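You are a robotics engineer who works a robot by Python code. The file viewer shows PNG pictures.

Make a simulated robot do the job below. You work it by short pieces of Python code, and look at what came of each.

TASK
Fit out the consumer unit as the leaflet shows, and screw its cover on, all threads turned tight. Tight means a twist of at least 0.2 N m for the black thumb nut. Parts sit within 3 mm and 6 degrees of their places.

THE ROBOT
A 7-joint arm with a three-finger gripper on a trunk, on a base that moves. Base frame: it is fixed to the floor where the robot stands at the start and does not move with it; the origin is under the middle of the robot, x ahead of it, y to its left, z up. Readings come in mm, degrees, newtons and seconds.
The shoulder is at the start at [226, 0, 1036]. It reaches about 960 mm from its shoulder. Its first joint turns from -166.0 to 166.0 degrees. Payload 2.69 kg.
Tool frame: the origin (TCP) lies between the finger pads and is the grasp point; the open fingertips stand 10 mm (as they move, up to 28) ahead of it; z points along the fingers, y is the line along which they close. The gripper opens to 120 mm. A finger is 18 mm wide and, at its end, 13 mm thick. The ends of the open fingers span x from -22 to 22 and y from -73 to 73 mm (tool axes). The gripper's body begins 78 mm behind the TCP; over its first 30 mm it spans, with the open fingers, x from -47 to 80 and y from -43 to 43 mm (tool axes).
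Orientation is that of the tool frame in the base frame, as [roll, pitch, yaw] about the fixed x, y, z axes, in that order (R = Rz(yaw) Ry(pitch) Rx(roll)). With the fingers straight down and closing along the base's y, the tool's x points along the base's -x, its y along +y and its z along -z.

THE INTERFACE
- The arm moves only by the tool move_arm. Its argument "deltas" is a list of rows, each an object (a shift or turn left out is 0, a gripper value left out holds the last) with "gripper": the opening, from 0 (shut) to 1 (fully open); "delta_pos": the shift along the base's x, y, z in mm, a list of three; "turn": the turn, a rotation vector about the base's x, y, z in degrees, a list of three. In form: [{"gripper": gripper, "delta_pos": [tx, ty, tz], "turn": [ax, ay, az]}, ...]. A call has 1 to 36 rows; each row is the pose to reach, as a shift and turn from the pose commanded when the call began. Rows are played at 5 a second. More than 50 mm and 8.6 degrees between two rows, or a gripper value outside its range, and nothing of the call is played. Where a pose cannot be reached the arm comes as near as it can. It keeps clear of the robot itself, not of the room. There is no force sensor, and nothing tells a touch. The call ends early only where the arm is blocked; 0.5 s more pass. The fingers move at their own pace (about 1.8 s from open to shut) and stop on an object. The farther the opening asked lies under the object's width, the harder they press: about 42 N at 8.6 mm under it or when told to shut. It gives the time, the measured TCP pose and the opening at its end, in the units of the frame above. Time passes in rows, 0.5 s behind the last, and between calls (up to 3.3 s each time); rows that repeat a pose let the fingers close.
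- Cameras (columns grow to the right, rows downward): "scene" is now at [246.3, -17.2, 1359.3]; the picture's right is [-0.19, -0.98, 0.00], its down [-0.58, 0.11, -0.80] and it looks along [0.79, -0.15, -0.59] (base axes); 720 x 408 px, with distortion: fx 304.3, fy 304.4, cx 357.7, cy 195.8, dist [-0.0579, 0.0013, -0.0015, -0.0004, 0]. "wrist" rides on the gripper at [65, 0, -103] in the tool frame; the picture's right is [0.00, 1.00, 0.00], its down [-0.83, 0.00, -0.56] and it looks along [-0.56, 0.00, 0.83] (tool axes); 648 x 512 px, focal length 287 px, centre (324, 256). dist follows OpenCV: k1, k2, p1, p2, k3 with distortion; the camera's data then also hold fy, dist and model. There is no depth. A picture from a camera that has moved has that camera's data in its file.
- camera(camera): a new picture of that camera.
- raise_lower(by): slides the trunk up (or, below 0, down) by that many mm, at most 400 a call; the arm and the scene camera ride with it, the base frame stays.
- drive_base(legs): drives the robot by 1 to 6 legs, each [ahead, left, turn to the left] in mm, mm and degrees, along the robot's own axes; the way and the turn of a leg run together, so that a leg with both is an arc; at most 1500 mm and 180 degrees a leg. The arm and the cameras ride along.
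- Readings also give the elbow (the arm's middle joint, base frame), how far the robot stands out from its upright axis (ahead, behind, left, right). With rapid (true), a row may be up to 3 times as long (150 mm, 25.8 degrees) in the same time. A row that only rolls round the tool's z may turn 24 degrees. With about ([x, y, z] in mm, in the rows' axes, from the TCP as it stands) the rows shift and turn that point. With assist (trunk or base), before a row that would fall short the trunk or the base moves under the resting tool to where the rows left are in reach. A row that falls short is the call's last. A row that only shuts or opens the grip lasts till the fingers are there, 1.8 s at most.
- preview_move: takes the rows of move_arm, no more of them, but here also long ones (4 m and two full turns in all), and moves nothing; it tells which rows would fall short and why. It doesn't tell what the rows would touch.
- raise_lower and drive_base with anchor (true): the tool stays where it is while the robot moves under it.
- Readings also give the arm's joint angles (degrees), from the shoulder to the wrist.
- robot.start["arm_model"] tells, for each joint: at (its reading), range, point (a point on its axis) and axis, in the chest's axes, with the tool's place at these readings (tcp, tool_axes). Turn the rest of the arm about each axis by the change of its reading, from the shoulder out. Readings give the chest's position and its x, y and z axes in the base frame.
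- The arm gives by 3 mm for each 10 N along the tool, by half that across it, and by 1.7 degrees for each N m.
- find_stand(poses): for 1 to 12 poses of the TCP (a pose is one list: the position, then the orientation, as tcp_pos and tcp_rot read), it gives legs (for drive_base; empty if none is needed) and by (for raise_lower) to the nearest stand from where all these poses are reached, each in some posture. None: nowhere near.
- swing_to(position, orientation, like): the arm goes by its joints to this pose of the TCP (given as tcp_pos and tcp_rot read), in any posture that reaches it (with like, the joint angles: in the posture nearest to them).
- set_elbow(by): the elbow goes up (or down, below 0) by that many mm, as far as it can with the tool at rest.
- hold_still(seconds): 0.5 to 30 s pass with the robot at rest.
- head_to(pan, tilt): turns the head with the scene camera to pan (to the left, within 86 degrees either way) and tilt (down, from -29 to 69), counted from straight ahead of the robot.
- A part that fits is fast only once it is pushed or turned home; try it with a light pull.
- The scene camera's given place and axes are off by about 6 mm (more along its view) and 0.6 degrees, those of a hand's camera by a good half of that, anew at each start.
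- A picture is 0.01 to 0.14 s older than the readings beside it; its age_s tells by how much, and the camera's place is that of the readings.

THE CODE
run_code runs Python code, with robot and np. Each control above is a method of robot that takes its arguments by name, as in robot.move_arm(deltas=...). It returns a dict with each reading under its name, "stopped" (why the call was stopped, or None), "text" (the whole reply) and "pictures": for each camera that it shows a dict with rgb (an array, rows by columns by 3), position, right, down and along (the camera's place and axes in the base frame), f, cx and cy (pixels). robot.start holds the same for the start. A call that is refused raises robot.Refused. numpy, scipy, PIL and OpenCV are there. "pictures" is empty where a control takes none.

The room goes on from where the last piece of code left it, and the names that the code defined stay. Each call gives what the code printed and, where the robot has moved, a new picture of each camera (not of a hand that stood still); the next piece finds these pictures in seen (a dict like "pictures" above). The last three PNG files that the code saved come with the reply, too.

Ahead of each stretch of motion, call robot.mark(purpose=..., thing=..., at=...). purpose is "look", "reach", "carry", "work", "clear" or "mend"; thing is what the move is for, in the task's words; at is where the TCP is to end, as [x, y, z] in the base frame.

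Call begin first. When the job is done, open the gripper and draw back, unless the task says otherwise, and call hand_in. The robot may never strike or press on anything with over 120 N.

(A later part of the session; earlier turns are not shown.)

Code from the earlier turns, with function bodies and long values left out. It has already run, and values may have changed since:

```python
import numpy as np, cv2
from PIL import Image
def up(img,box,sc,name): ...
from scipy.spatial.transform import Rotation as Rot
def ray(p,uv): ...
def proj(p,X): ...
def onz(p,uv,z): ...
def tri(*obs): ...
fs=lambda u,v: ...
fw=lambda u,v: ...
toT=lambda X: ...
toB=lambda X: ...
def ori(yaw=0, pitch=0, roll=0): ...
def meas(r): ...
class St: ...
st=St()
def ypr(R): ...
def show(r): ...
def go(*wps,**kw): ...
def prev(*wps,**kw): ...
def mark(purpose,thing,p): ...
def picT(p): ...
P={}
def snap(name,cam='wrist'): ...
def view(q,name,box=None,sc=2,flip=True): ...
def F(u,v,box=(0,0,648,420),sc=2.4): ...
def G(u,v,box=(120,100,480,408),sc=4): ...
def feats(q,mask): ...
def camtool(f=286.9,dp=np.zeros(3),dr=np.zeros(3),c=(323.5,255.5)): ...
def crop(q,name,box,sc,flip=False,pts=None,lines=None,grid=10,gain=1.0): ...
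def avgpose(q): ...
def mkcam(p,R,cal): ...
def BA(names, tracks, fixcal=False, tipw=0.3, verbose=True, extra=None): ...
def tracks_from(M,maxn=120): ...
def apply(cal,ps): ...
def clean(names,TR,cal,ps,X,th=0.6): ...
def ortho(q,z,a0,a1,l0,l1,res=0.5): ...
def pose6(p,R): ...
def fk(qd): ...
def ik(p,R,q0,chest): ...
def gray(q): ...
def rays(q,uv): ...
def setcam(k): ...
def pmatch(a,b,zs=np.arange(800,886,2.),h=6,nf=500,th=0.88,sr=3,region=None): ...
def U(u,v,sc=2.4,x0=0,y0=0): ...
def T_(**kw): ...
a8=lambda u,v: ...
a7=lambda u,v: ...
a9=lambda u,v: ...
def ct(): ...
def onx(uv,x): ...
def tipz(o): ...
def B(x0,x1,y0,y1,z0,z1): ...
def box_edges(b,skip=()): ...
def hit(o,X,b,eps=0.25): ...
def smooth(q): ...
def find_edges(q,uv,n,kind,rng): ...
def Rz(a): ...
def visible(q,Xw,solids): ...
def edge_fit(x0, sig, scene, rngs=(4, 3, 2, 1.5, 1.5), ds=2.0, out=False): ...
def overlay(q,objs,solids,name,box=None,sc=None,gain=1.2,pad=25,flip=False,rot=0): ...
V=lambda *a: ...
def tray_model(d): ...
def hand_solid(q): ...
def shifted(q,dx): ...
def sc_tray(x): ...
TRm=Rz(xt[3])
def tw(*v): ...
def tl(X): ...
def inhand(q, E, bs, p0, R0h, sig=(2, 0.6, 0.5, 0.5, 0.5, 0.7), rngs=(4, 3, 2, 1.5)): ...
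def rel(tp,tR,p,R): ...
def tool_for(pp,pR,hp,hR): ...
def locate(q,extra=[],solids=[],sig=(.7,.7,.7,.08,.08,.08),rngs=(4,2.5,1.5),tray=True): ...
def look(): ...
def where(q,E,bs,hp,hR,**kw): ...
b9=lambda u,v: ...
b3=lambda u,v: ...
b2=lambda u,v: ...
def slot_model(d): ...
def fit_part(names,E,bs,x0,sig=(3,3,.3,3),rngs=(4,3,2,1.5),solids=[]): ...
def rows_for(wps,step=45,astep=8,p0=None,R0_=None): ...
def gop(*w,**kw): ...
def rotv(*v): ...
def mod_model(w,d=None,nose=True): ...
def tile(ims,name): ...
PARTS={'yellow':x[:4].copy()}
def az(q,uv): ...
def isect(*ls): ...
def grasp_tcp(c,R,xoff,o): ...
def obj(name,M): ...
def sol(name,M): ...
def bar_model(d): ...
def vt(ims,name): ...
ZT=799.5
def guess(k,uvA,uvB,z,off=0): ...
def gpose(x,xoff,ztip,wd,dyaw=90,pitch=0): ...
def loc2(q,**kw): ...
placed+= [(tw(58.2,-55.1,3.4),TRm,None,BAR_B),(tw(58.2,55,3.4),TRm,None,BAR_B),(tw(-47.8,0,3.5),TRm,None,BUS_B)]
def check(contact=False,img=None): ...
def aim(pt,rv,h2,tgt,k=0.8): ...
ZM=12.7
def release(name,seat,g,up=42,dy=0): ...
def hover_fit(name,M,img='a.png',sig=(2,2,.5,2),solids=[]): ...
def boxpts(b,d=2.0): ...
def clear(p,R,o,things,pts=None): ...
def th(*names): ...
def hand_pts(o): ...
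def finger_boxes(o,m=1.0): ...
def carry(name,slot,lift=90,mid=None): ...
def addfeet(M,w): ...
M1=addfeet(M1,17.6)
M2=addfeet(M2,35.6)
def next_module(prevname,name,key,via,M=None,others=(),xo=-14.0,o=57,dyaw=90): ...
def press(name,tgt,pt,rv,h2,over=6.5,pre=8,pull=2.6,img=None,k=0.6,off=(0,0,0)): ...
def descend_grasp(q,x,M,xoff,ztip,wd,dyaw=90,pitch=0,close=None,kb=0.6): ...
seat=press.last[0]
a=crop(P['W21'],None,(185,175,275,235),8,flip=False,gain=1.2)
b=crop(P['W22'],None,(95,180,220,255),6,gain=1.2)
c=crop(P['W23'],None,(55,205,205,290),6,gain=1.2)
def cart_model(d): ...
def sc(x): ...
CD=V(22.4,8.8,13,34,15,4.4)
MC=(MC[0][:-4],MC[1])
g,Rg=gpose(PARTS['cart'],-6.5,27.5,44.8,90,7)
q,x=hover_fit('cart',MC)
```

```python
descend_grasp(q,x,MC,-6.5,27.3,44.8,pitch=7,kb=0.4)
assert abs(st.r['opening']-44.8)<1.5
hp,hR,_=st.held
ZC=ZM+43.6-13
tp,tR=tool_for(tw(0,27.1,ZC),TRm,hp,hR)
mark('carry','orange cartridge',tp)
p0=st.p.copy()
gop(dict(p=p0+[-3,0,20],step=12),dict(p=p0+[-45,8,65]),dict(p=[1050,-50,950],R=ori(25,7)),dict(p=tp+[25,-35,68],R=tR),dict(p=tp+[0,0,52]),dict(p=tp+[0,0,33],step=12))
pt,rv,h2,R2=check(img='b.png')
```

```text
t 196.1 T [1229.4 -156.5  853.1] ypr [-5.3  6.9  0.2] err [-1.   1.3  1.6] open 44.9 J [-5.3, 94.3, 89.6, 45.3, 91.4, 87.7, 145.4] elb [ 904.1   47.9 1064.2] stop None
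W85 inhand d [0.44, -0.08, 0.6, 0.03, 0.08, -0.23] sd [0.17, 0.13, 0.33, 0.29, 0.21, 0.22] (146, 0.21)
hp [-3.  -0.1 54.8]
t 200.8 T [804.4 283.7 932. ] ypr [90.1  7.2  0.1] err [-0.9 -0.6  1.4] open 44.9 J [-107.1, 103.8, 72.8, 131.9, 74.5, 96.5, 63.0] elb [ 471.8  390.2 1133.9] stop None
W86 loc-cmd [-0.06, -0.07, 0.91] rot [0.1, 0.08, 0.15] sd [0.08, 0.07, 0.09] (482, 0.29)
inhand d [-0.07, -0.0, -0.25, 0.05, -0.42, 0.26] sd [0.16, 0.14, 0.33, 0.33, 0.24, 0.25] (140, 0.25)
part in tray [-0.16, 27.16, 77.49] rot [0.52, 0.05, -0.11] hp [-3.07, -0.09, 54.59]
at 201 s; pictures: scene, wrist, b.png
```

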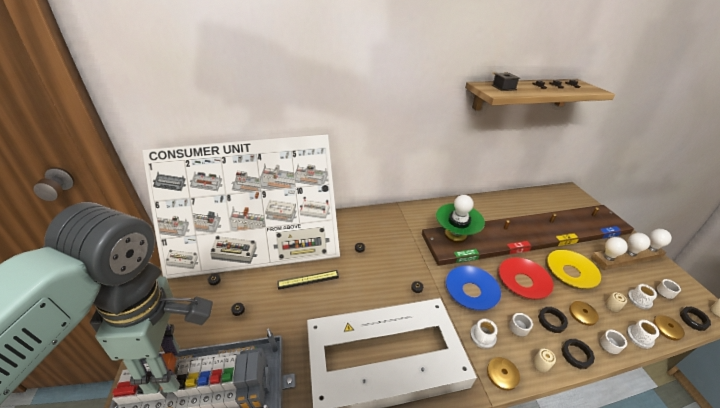

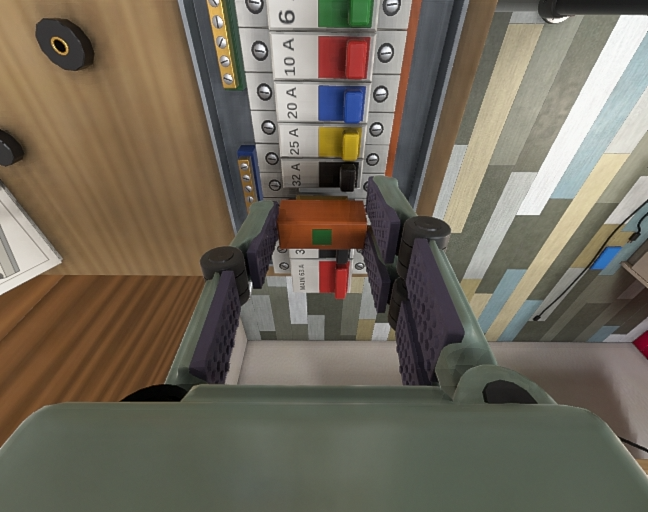

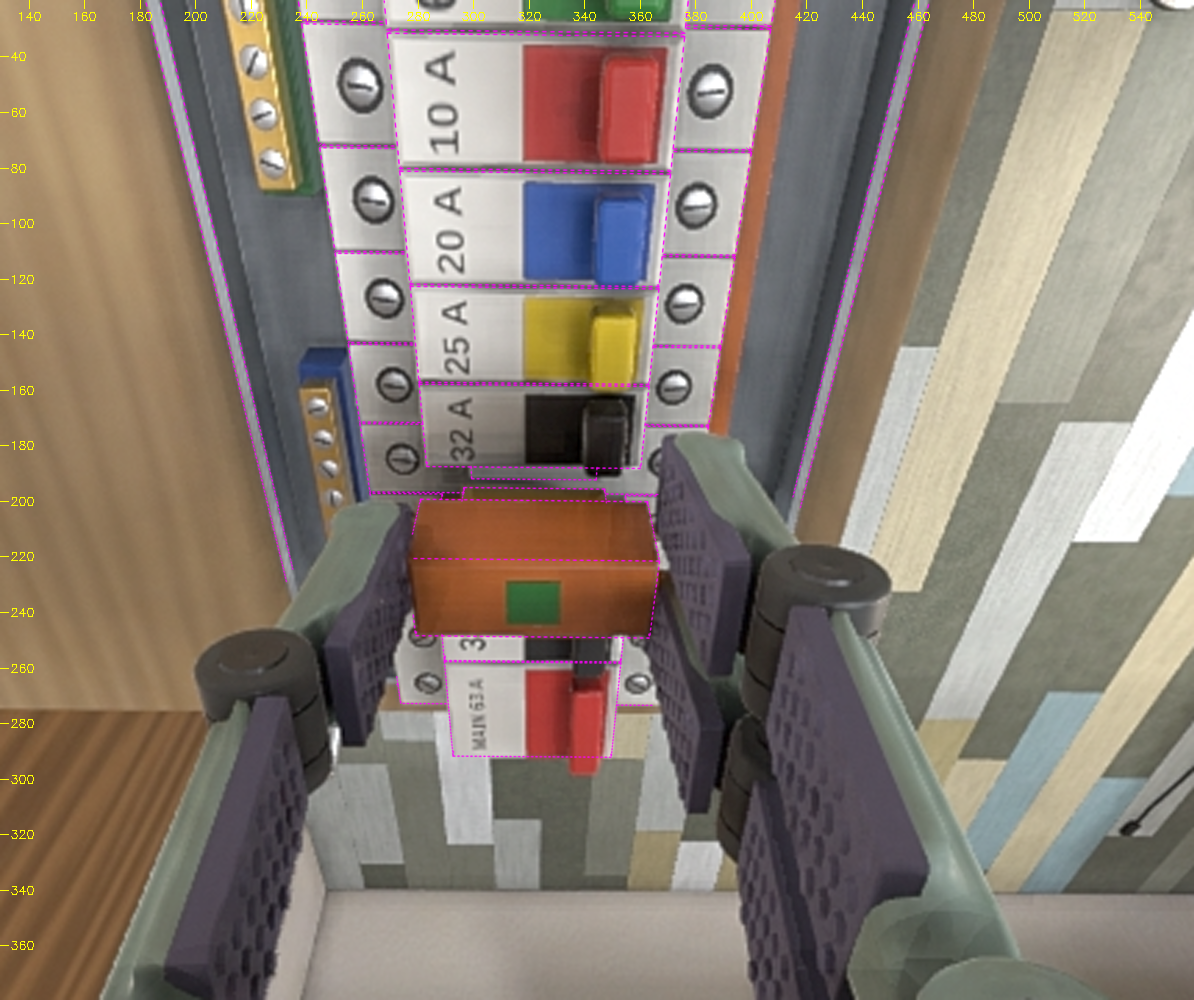

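```python
seat,Rn=aim(pt,rv,h2,(0,27.1,53.5),0.6)
mark('work','orange cartridge',seat)
go(dict(p=seat+[0,0,14],R=Rn,n=2),dict(p=seat,step=4))
pt,rv,h2,R2=check(True,'b.png')
```

```text
t 202.3 T [805.2 284.7 907.2] ypr [90.1  7.1  0.2] err [-0.2  0.2  0.6] open 44.9 J [-106.8, 102.4, 76.1, 133.0, 77.7, 94.9, 62.4] elb [ 472.7  394.1 1122.2] stop None
W87 loc-cmd [0.43, 0.38, 1.9] rot [0.27, 0.2, 0.05] sd [0.06, 0.05, 0.07] (446, 0.32)
inhand d [0.18, 0.14, -0.15, -0.07, 0.09, 0.28] sd [0.33, 0.17, 0.36, 0.35, 0.42, 0.28] (102, 0.25)
part in tray [0.25, 27.48, 54.39] rot [-0.14, 0.27, -0.15] hp [-2.82, 0.06, 54.69]
at 202 s; pictures: scene, wrist, b.png
```

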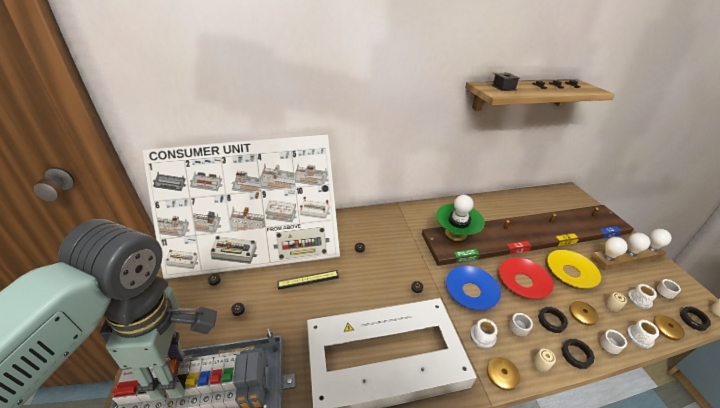

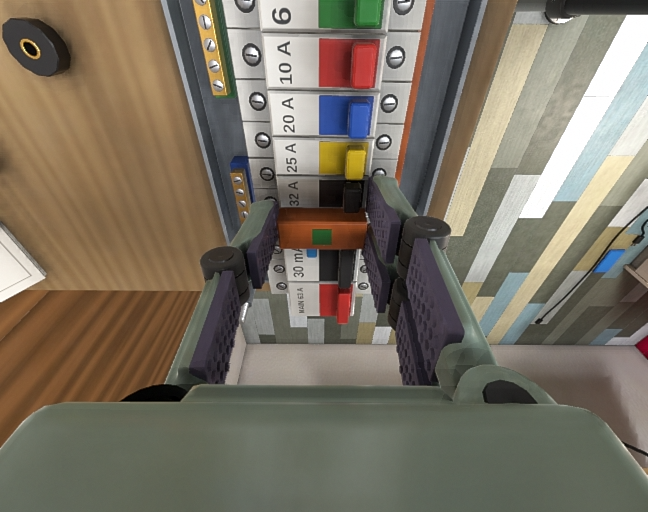

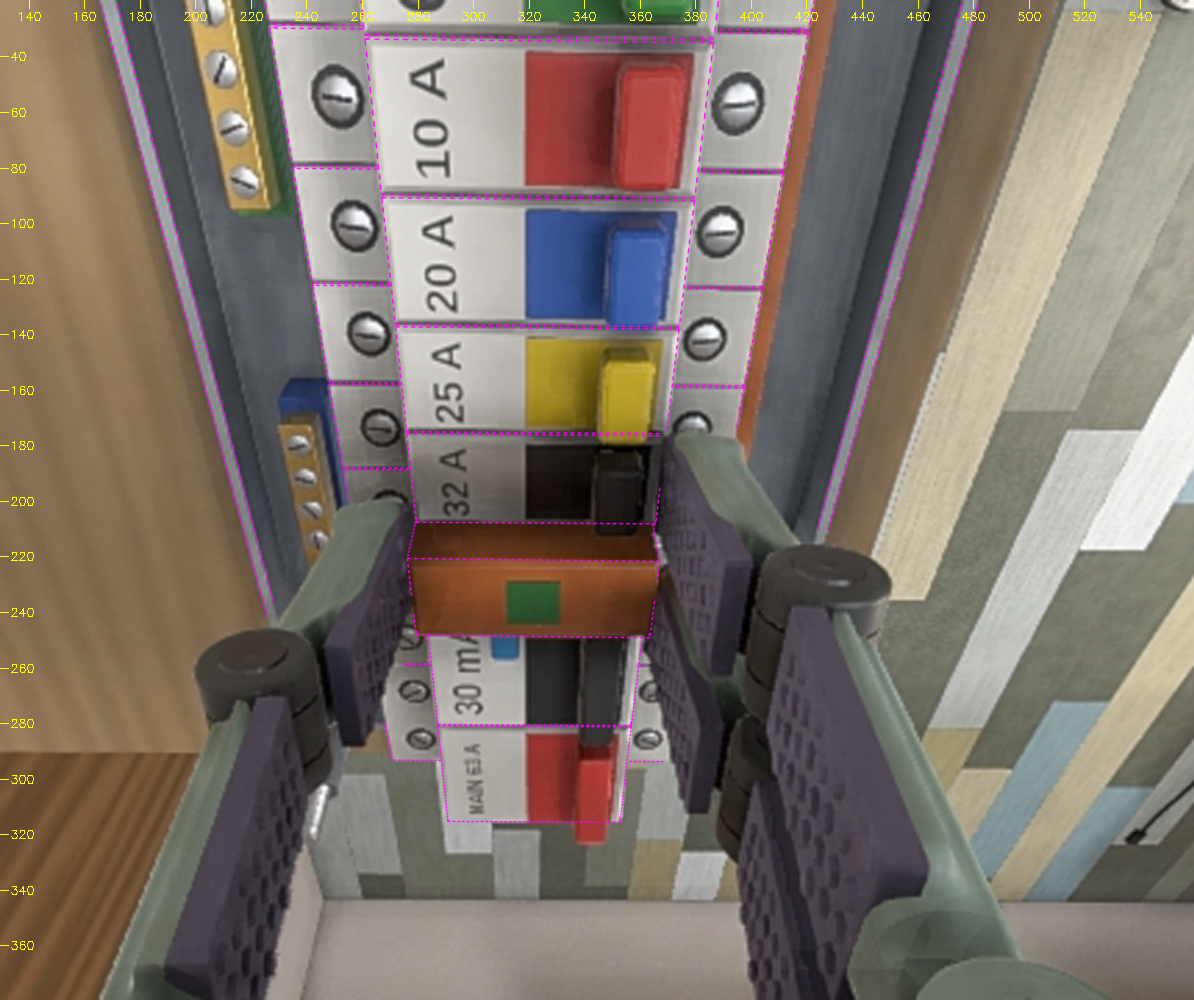

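```python
Rp=TRm@ori(90,-4)
def tip_pose(z,a=1.5,l=30): return tw(a,l,z)-Rp@V(-9,-31.5,tipz(50))
mark('work','orange cartridge',tip_pose(77.4))
st.held=None
go(dict(g=50,n=2),dict(p=st.p+[-2,0,12],step=8),dict(p=tip_pose(93),R=Rp,n=3))
q=look();s_=loc2(q)
def cart_fit(q,z0,zs=None):
    best=None
    for z in (zs or [z0]):
        def sc(x):
            p=tw(*x[:3]);R=TRm@Rot.from_rotvec(x[3:],degrees=True).as_matrix()
            return [(q,[(p,R,MC[0][:12]+box_edges(B(-4.6,4.6,-4.6,4.6,0,34.3),('bot','vert')))],[(p,R,MC[1]),hand_solid(q)]+[(a,b,d) for a,b,c,d in placed])]
        x=edge_fit([0,27.1,z,0,0,0],[.5,.2,3,.3,1,.3],sc,rngs=(3,2,1.5),ds=1.5);print(np.round(x,2).tolist(),edge_fit.info)
    return x,sc(x)[0]
x,s_=cart_fit(q,0,[53,49,45]);crop(q,'a.png',(220,150,420,330),6);
```

```text
t 204.4 T [774.5 289.9 922.2] ypr [90.1 -4.1 -0.1] err [-0.9  0.3  2.4] open 49.6 J [-114.1, 97.3, 72.4, 130.4, 69.0, 96.9, 70.8] elb [ 428.1  387.2 1092.3] stop None
W88 loc-cmd [-0.12, 0.3, 1.18] rot [-0.08, -0.21, 0.1] sd [0.06, 0.06, 0.09] (791, 0.34)
[-0.29, 27.18, 54.2, -0.11, 0.82, 0.15] (64, 0.61)
[-0.44, 27.05, 48.12, 0.12, 1.45, 0.01] (74, 0.25)
[-0.12, 27.22, 44.71, -0.11, -0.08, 0.08] (86, 0.37)
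at 204 s; pictures: scene, wrist, a.png
```

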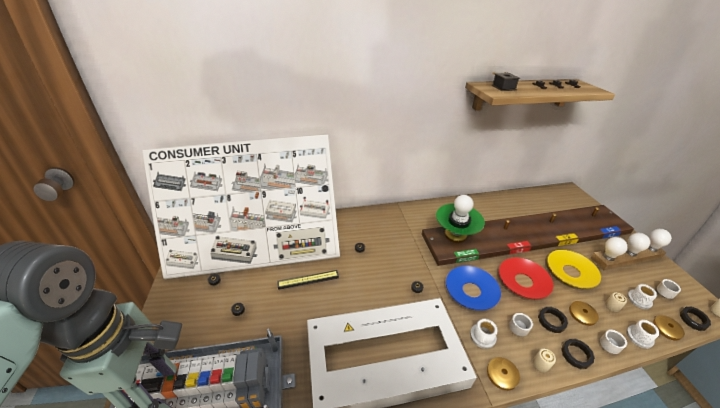

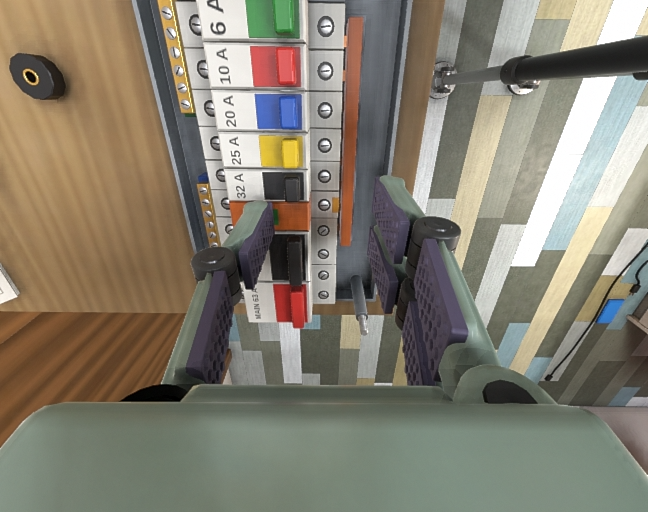

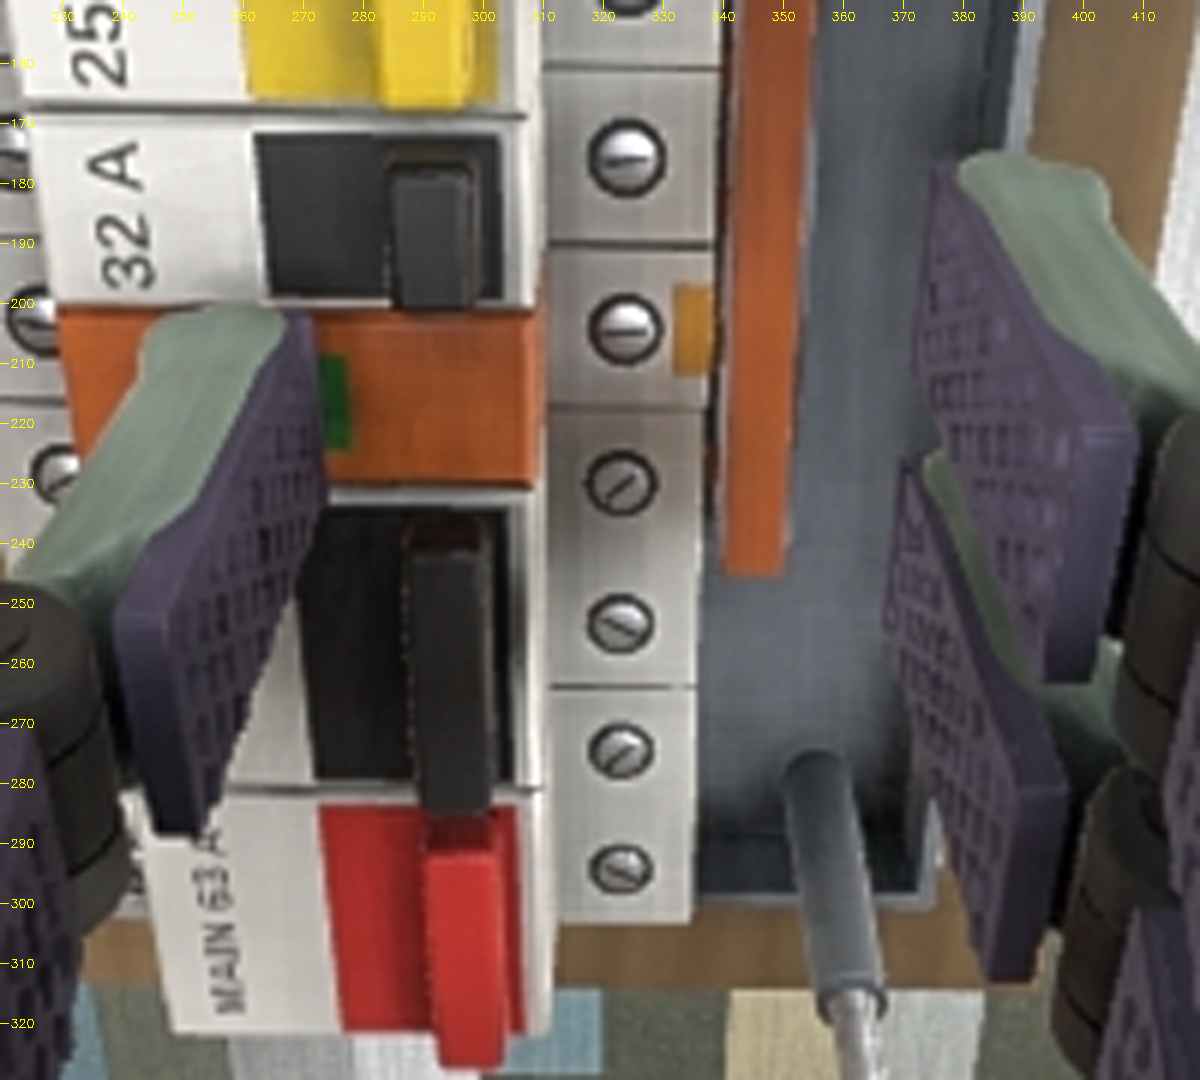

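```python
go(dict(p=tip_pose(80),step=7),dict(p=tip_pose(77.4-1.2-8.2),step=3.2))
q=look();s_=loc2(q,sig=(1.5,1.5,3,.8,.8,.4))
p,R=q['pose'];print('tip',tl(p+R@V(-9,-31.5,tipz(st.r['opening']))))
x,s_=cart_fit(q,43.5);overlay(*s_,'a.png',box=(200,150,400,330),sc=6);
```

```text
t 205.8 T [778.  291.3 905.3] ypr [90.  -3.6 -1.9] err [ 2.7  1.7 10.5] open 50.9 J [-114.8, 96.1, 74.8, 131.9, 72.2, 94.1, 70.9] elb [ 423.4  386.6 1085.5] stop None
W89 loc-cmd [3.06, 0.6, 10.73] rot [0.25, -1.83, 0.13] sd [0.05, 0.05, 0.08] (777, 0.33)
tip [ 5.4 30.8 79.9]
[0.11, 27.21, 44.41, -0.13, -0.52, -0.07] (80, 0.34)
at 206 s; pictures: scene, wrist, a.png
```

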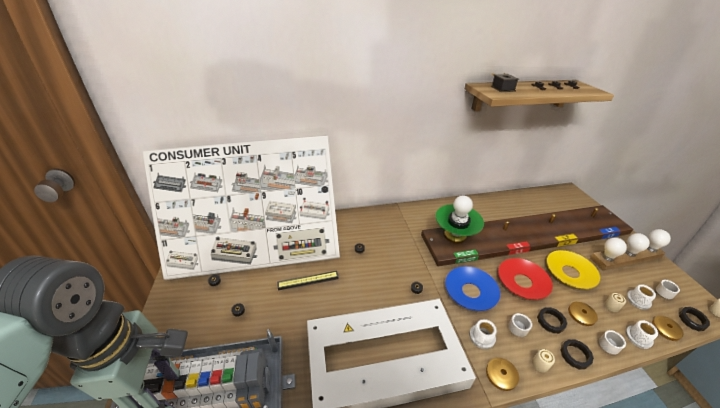

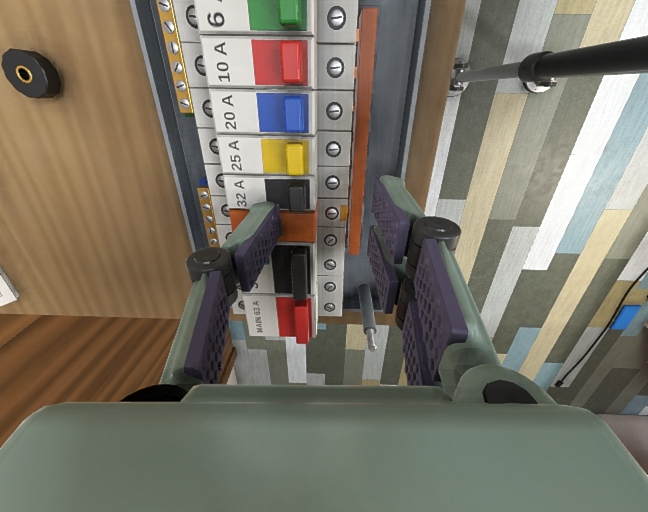

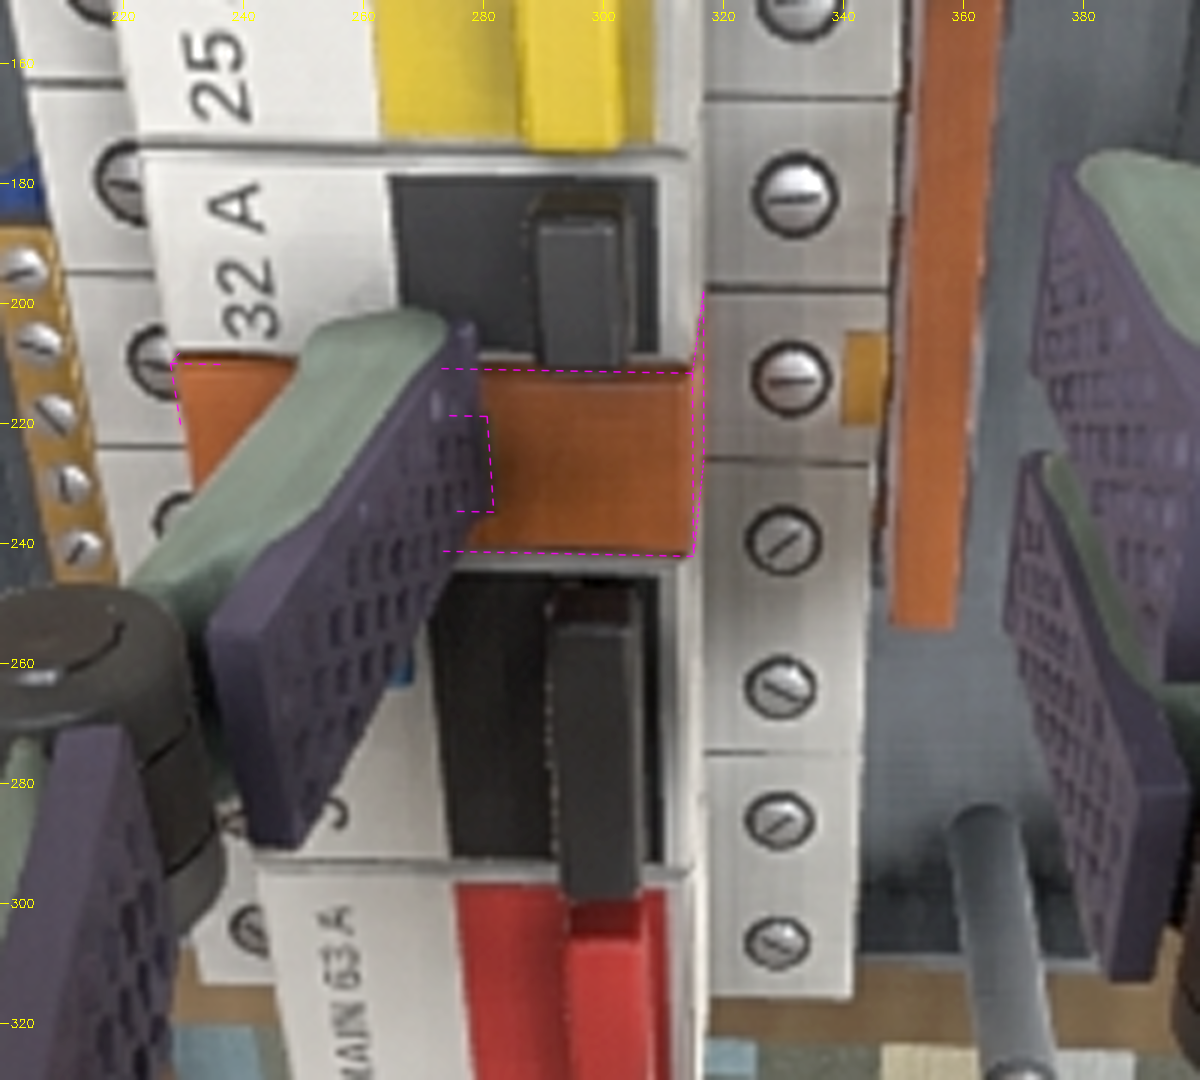

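```python
placed.append((tw(0,27.1,ZC+0.4),TRm,MC[0][:12],MC[1]))
def circ(c,r,z,n=12):
    t=np.linspace(0,2*np.pi,n+1);pp=np.c_[c[0]+r*np.cos(t)/np.cos(np.pi/n)**.5,c[1]+r*np.sin(t)/np.cos(np.pi/n)**.5,np.full(n+1,z)];return [(pp[i],pp[i+1],'s') for i in range(n)]
def cover_model(d):
    hw,hl,H,ww,wl,wc,rh=d
    bs=[B(-hw,wc-ww,-hl,hl,H-3,H),B(wc+ww,hw,-hl,hl,H-3,H),B(-hw,hw,-hl,-wl,H-3,H),B(-hw,hw,wl,hl,H-3,H),B(-hw,-hw+3,-hl,hl,0,H),B(hw-3,hw,-hl,hl,0,H),B(-hw,hw,-hl,-hl+3,0,H),B(-hw,hw,hl-3,hl,0,H)]
    E=box_edges(B(-hw,hw,-hl,hl,0,H))+box_edges(B(wc-ww,wc+ww,-wl,wl,0,H),('bot','vert'))
    for s1 in (-1,1):
        for s2 in (-1,1): E+=circ((62*s1,121*s2),rh,H,8)
    return E,bs
print(T_(W2=F(406,793),W60=(611,131.5),W15=(486,223)),T_(W2=F(1130,797),W60=(178.5,70)),onz(P['W80'],(430,12.5),838))
NV=['W2','W3','W15','W60','W80','W83','W7']
def sc(x):
    E,bs=cover_model(x[4:]);return [(P[k],[(x[:3],Rz(x[3]),E)],[(x[:3],Rz(x[3]),bs),hand_solid(P[k])]) for k in NV]
x=edge_fit([815.5,-55.5,ZT,0,80,135,39,23,108.8,0,4.3],[2,2,.05,2,1,1,2,1,1,.1,.5],sc,ds=3,rngs=(5,4,3,2,1.5));print(np.round(x,2).tolist(),edge_fit.info)
vt([overlay(*sc(x)[i],None,sc=2.5,pad=8) for i in (0,3,4)],'a.png')
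```

```text
([878.58, 64.9, 843.01], [0.43, 0.48, 0.33]) ([876.48, -159.42, 880.93], [0.03, 0.03]) [753.4  64.4 838. ]
[816.68, -55.95, 799.52, 0.11, 79.9, 135.08, 42.05, 23.22, 108.84, 0.0, 3.88] (588, 0.25)
at 206 s; pictures: a.png
```

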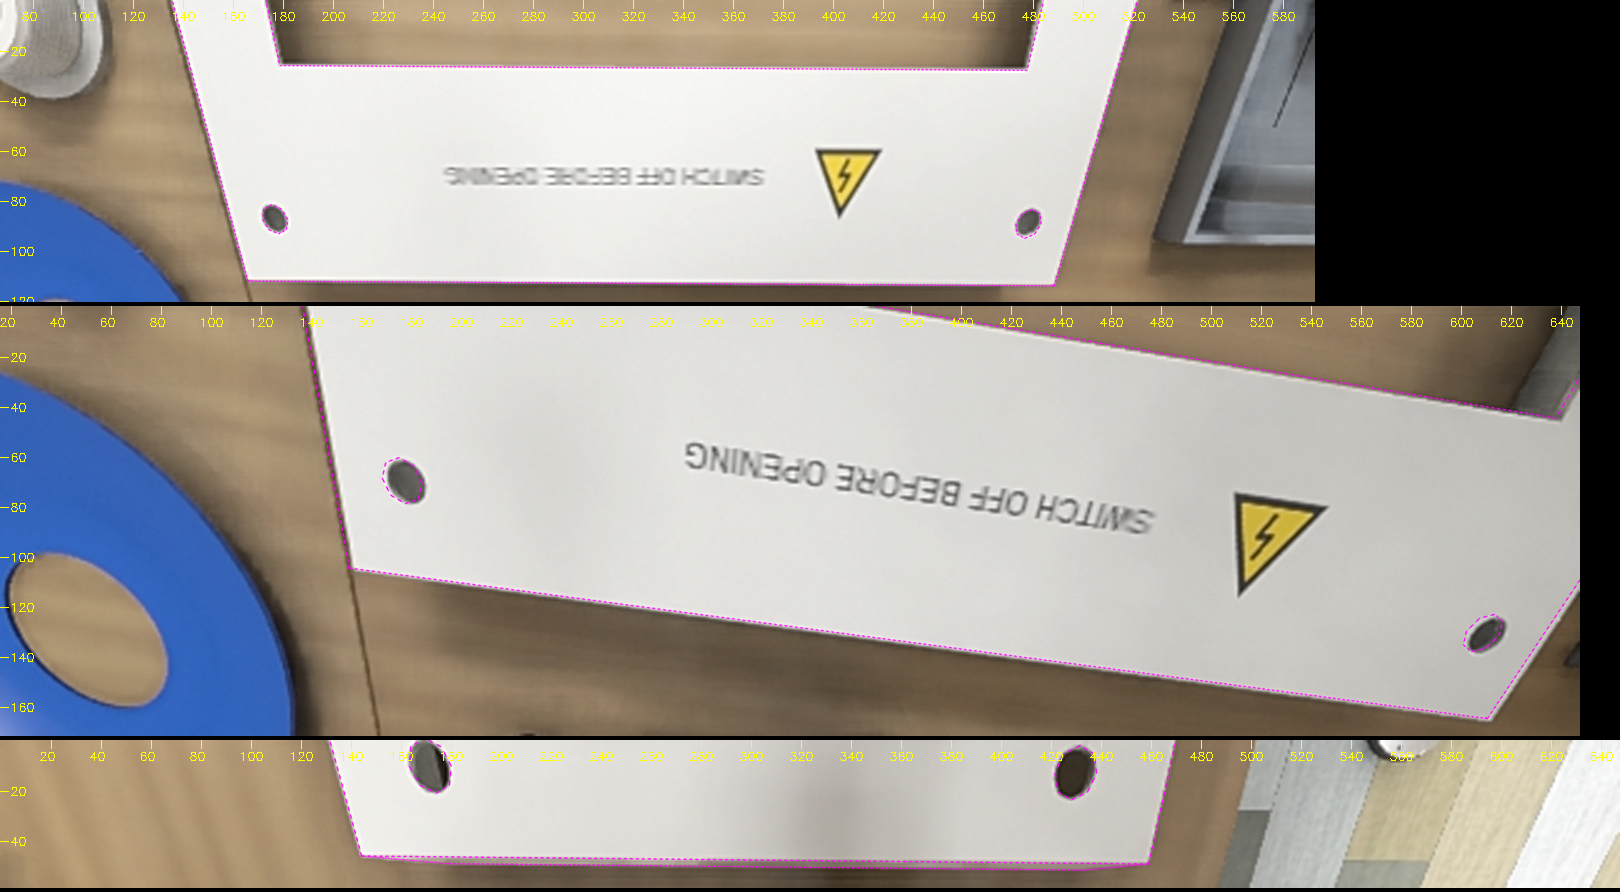

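```python
CVD=V(80,135,42,23.2,108.8,0,3.8);MV=cover_model(CVD);PARTS['cover']=x[:4].copy()
def cover_grasp(x,dl=4.8): 
    R=ori(x[3]+90);return x[:3]*[1,1,0]+Rz(x[3])@V(51.6,0,ZT+42-dl)-R@V(0,0,tipz(56.8)),R
g,Rg=cover_grasp(PARTS['cover'])
mark('clear','orange cartridge',tip_pose(105))
go(dict(p=tip_pose(82),step=7),dict(p=tip_pose(105)))
mark('reach','cover',g)
gop(dict(p=[830,120,935],R=Rg,g=70),dict(p=g+[-3,25,48]),dict(p=g+[0,0,20]))
q,x=hover_fit('cover',MV,img=None);overlay(q,[obj('cover',MV)],[sol('cover',MV),hand_solid(q)],'a.png',box=(100,0,648,390));
```

```text
t 207.6 T [775.  289.5 932. ] ypr [90.2 -4.2  0.1] err [-0.4 -0.1  0.2] open 49.4 J [-113.9, 98.5, 71.5, 129.8, 67.6, 97.2, 70.9] elb [ 430.7  388.1 1101.9] stop None
t 209.9 T [868.  -55.1 881.4] ypr [90.2 -0.1  0.2] err [-0.2  0.7 -0.6] open 69.5 J [-50.9, 106.5, 82.6, 132.9, 72.7, 84.1, 7.7] elb [ 785.   292.8 1143.4] stop None
W90 fit [816.59, -55.06, 799.16, 0.09] sd [0.05, 0.23, 0.13, 0.05] (117, 0.26)
at 210 s; pictures: scene, wrist, a.png
```

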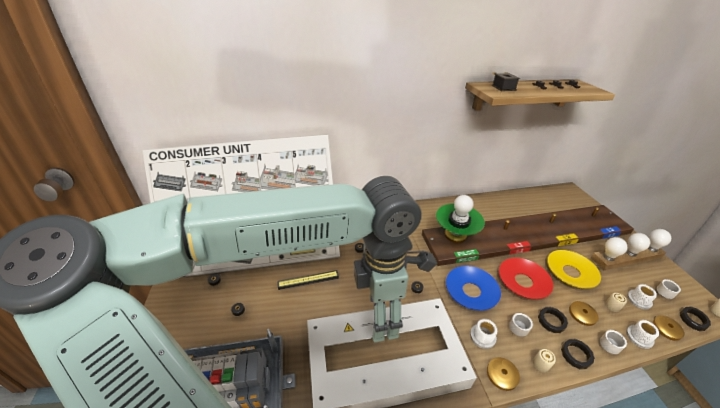

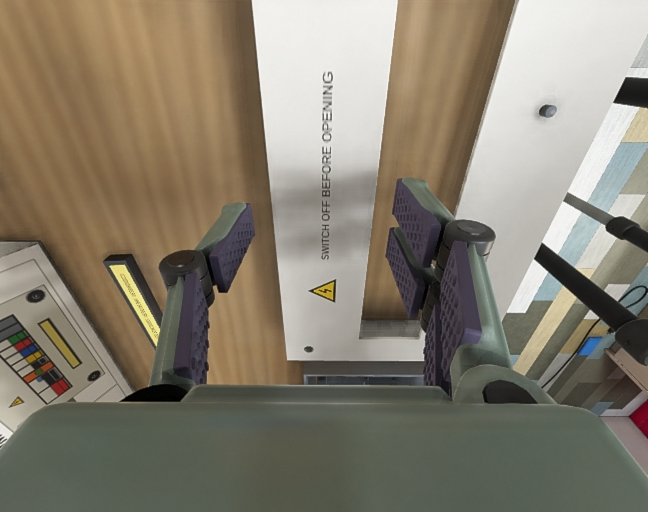

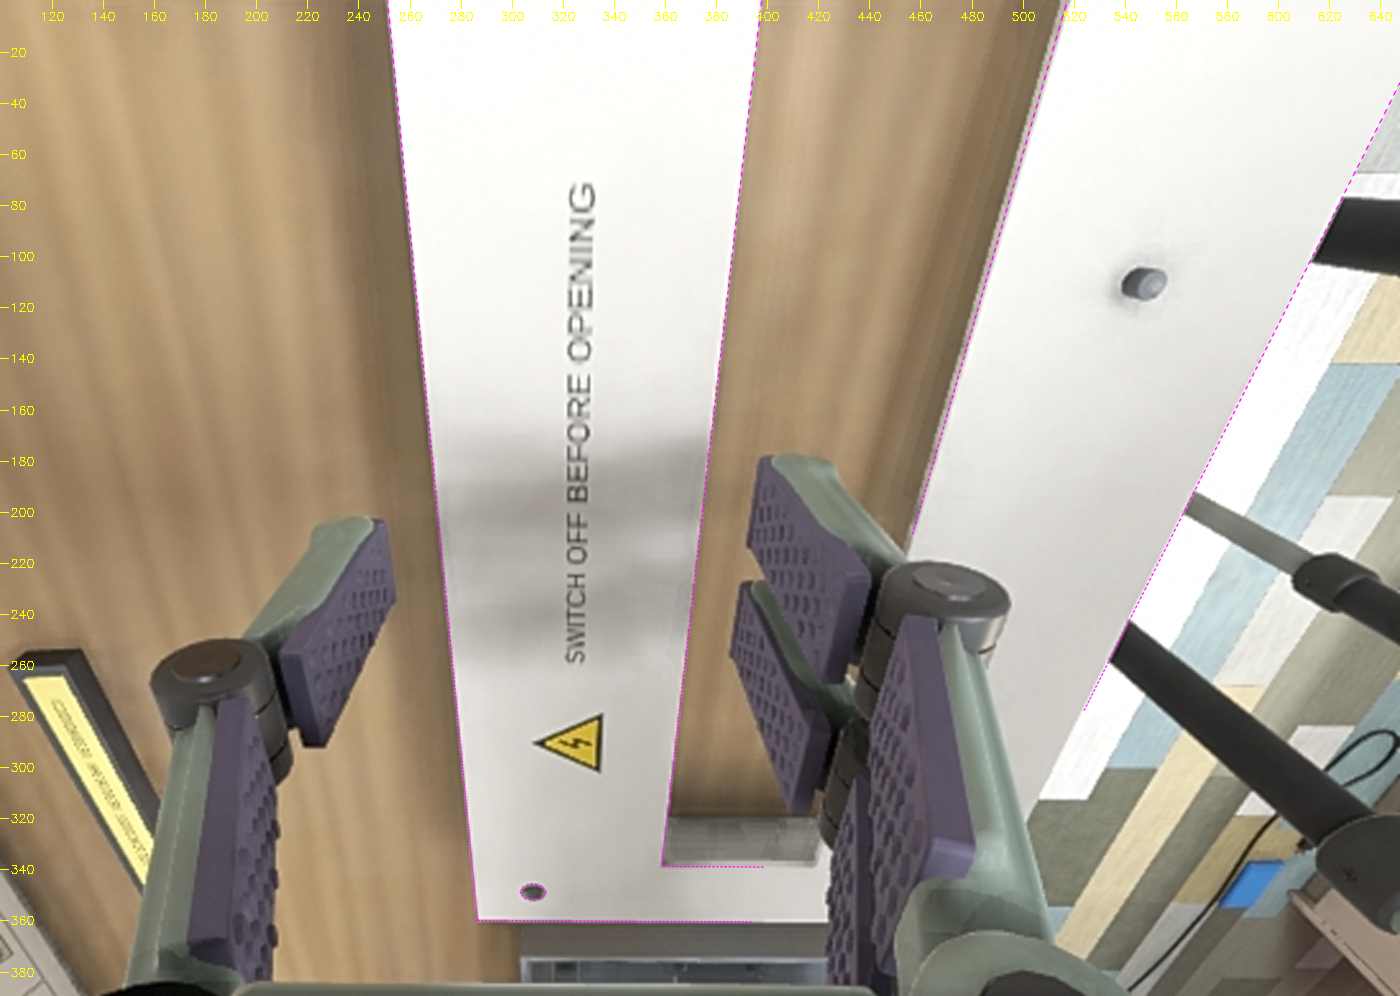

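```python
g,Rg=cover_grasp(x,5.2);g=g-0.5*(q['pose'][0]-st.p)+[0,0,-0.3]
go(dict(p=g+[0,0,9],R=Rg),dict(p=g,step=5),dict(g=40))
q=look();hR=Rg.T@Rz(x[3]);hp=rel(*q['pose'],V(x[0],x[1],ZT),Rz(x[3]))[0]
hp,R2,s_=inhand(q,*MV,hp,hR,sig=(1.5,1,1,.3,.3,.5),rngs=(3,2,1.5));print(hp,'depth',tipz(56.8)-(hp[2]-42))
st.held=(hp,hR,MV[1]);st.M=MV
tp,tR=tool_for(tw(0,0,18.9),TRm,hp,hR)
mark('carry','cover',tp+[0,0,23])
go(dict(p=st.p+[0,0,25],step=9))
q=look();h2,R2,s_=inhand(q,*MV,hp,hR,sig=(1.5,1,1.5,2,1.5,.5),rngs=(5,3,2,1.5));overlay(*s_,'a.png',box=(100,0,648,390));
```

```text
t 212.0 T [868.3 -55.9 860.5] ypr [90.2 -0.2  0.2] err [ 0.4 -0.4 -1. ] open 56.9 J [-50.7, 105.3, 85.6, 133.9, 75.7, 82.3, 7.1] elb [ 787.6  298.1 1137.2] stop None
W91 inhand d [-0.15, -0.45, 0.47, 0.03, -0.0, 0.17] sd [0.39, 0.07, 0.12, 0.11, 0.11, 0.05] (89, 0.16)
[-0.4 51.7 61.6] depth 5.7279355140221675
t 213.1 T [867.2 -55.7 887.4] ypr [90.2 -0.2  0.1] err [-0.8 -0.2  0.9] open 56.9 J [-51.4, 106.8, 81.7, 133.1, 72.1, 84.2, 7.9] elb [ 784.   296.1 1148.6] stop None
W92 inhand d [-0.04, 0.01, 0.01, 0.03, 0.0, 0.17] sd [0.41, 0.08, 0.12, 0.12, 0.12, 0.05] (89, 0.17)
at 213 s; pictures: scene, wrist, a.png
```

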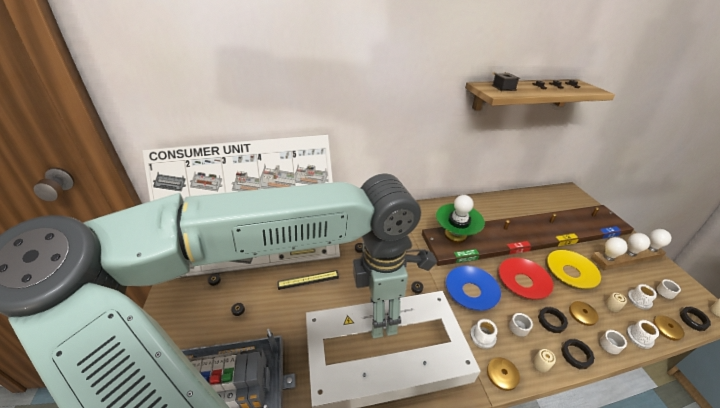

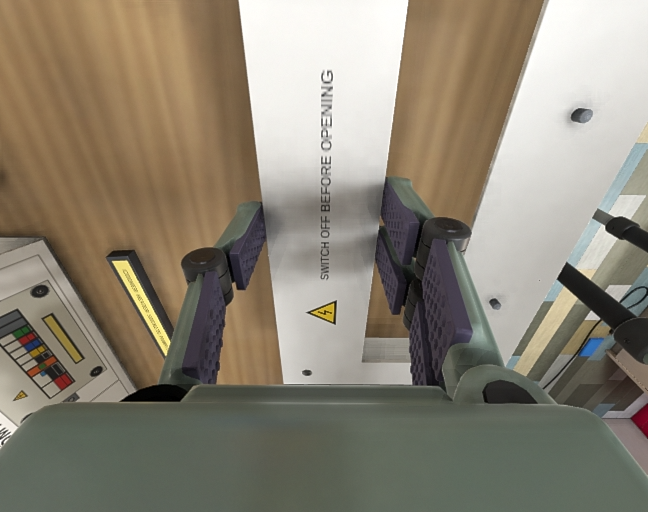

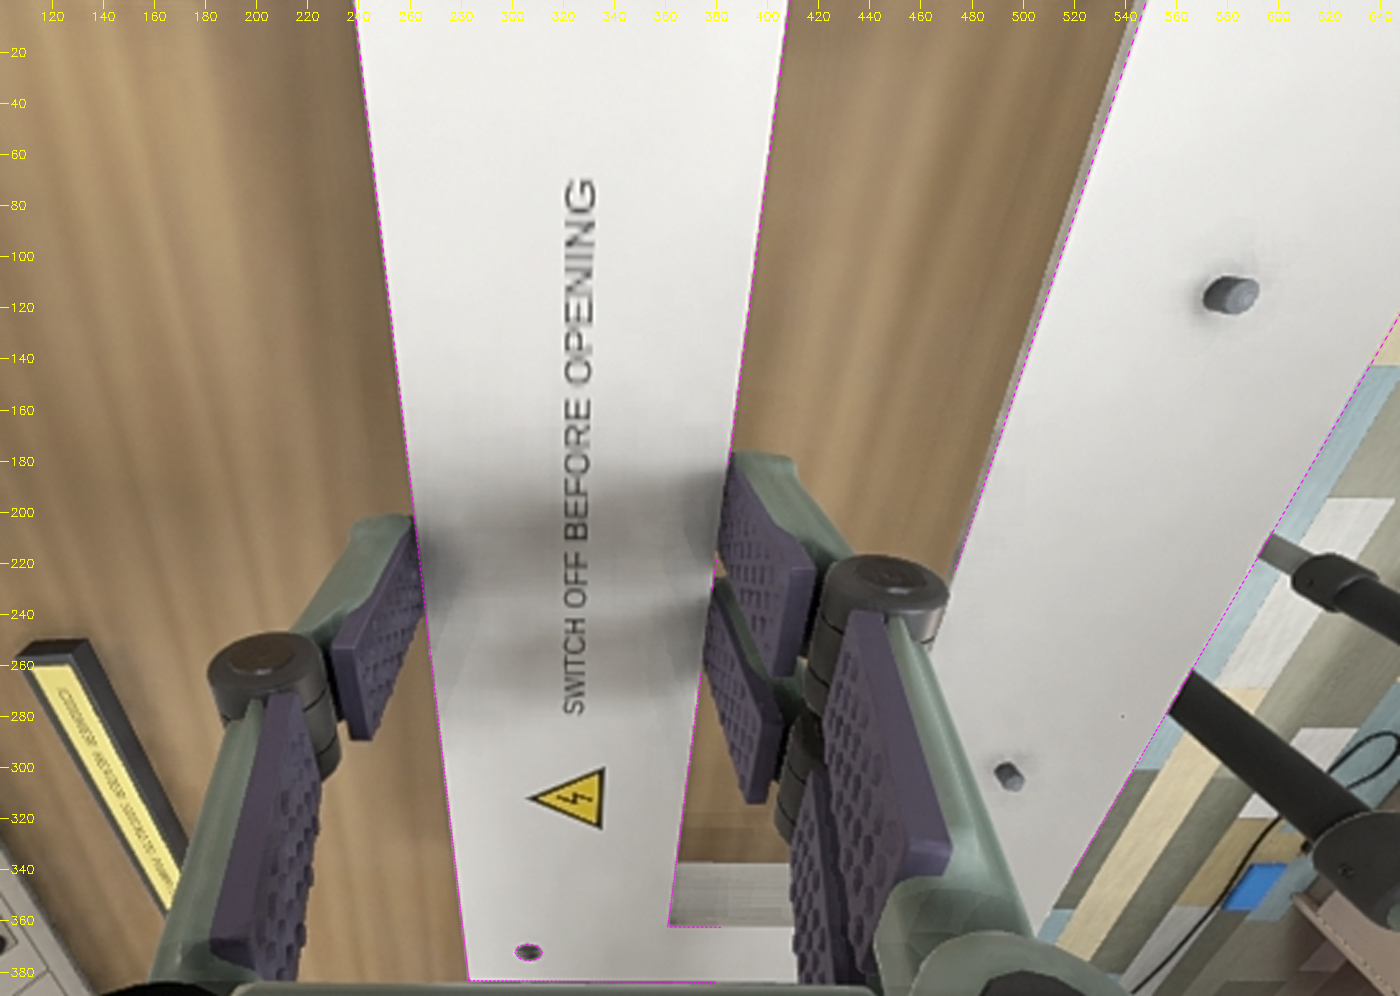

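```python
hR=R2;hp=h2;st.held=(hp,hR,MV[1])
tp,tR=tool_for(tw(0,0,0),TRm,hp,hR)
gop(dict(p=[866,-45,tp[2]+100],step=28),dict(p=tp+[2,-25,104],R=tR,step=35),dict(p=tp+[0,0,98]),dict(p=tp+[0,0,50],step=16))
def cover_check(img='b.png',contact=False):
    q=look();s_=loc2(q,sig=(.8,.8,1.5 if contact else .8,.08,.08,.08))
    hp,hR,_=st.held
    pt,rv,h2,R2,s2=where(q,*MV,hp,hR,sig=(.5,.3,.5,.3,.3,.2),rngs=(2,1.5))
    p,R=q['pose'];overlay(q,s_[1]+[(p+R@h2,R@R2,MV[0])],s_[2][:-1]+[(p+R@h2,R@R2,MV[1])],img,box=(220,0,620,390))
    return pt,rv,h2,R2
pt,rv,h2,R2=cover_check()
```

```text
t 216.8 T [858.  266.9 911.2] ypr [90.6  0.1  0.3] err [ 0.9  0.3 -0.6] open 56.9 J [-98.3, 100.7, 77.4, 124.5, 74.0, 94.3, 61.7] elb [ 529.   402.3 1107.7] stop None
W93 loc-cmd [0.48, 0.01, -1.43] rot [0.08, 0.16, 0.27] sd [0.14, 0.08, 0.2] (173, 0.32)
inhand d [-0.07, -0.05, 0.07, 0.05, 0.0, -0.0] sd [0.31, 0.07, 0.1, 0.1, 0.1, 0.05] (87, 0.15)
part in tray [0.36, -0.08, 48.64] rot [0.08, 0.11, 0.27] hp [-0.53, 51.62, 61.68]
at 217 s; pictures: scene, wrist, b.png
```

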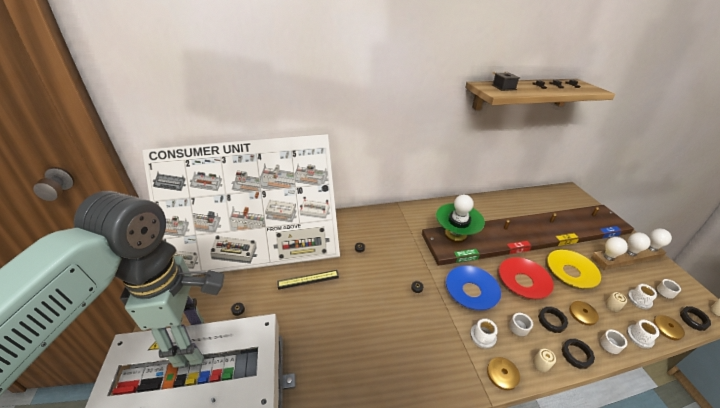

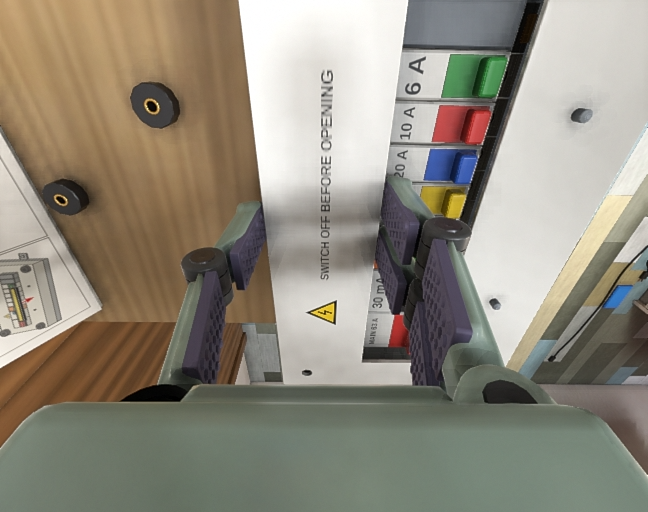

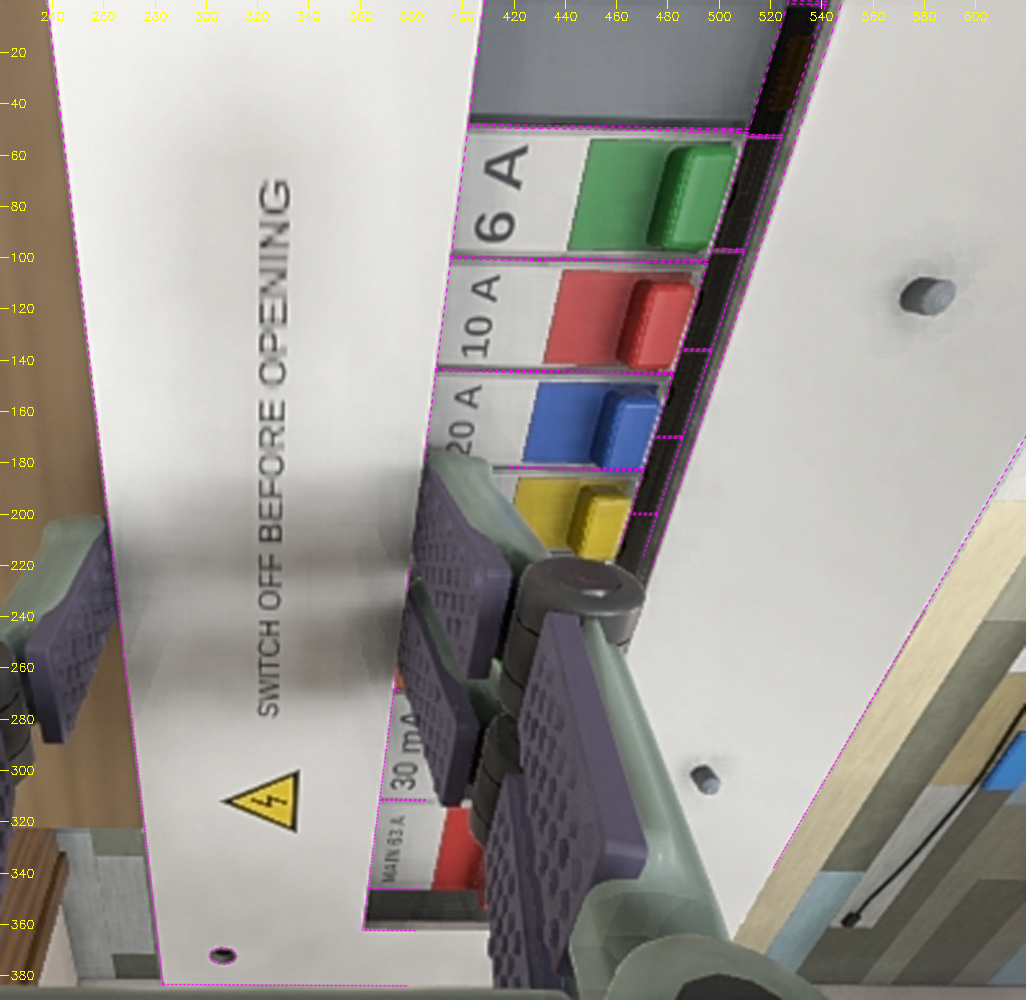

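```python
seat,Rn=aim(pt,rv,h2,(0,0.05,42.2),0.9)
go(dict(p=seat+[0,0,4],R=Rn),dict(p=seat,n=2))
pt,rv,h2,R2=cover_check(contact=True)
```

```text
t 217.5 T [855.5 267.3 906.3] ypr [90.1  0.1  0.2] err [-1.2  0.7  0.9] open 56.9 J [-98.3, 100.4, 77.9, 124.7, 74.6, 94.1, 62.2] elb [ 522.9  403.2 1108.9] stop None
W94 loc-cmd [0.14, 0.22, 0.67] rot [0.2, 0.23, 0.02] sd [0.14, 0.08, 0.19] (166, 0.39)
inhand d [-0.09, 0.0, 0.05, -0.03, 0.01, -0.03] sd [0.31, 0.07, 0.1, 0.1, 0.1, 0.05] (88, 0.15)
part in tray [-0.46, 0.63, 44.38] rot [0.12, 0.15, -0.2] hp [-0.56, 51.67, 61.66]
at 218 s; pictures: scene, wrist, b.png
```

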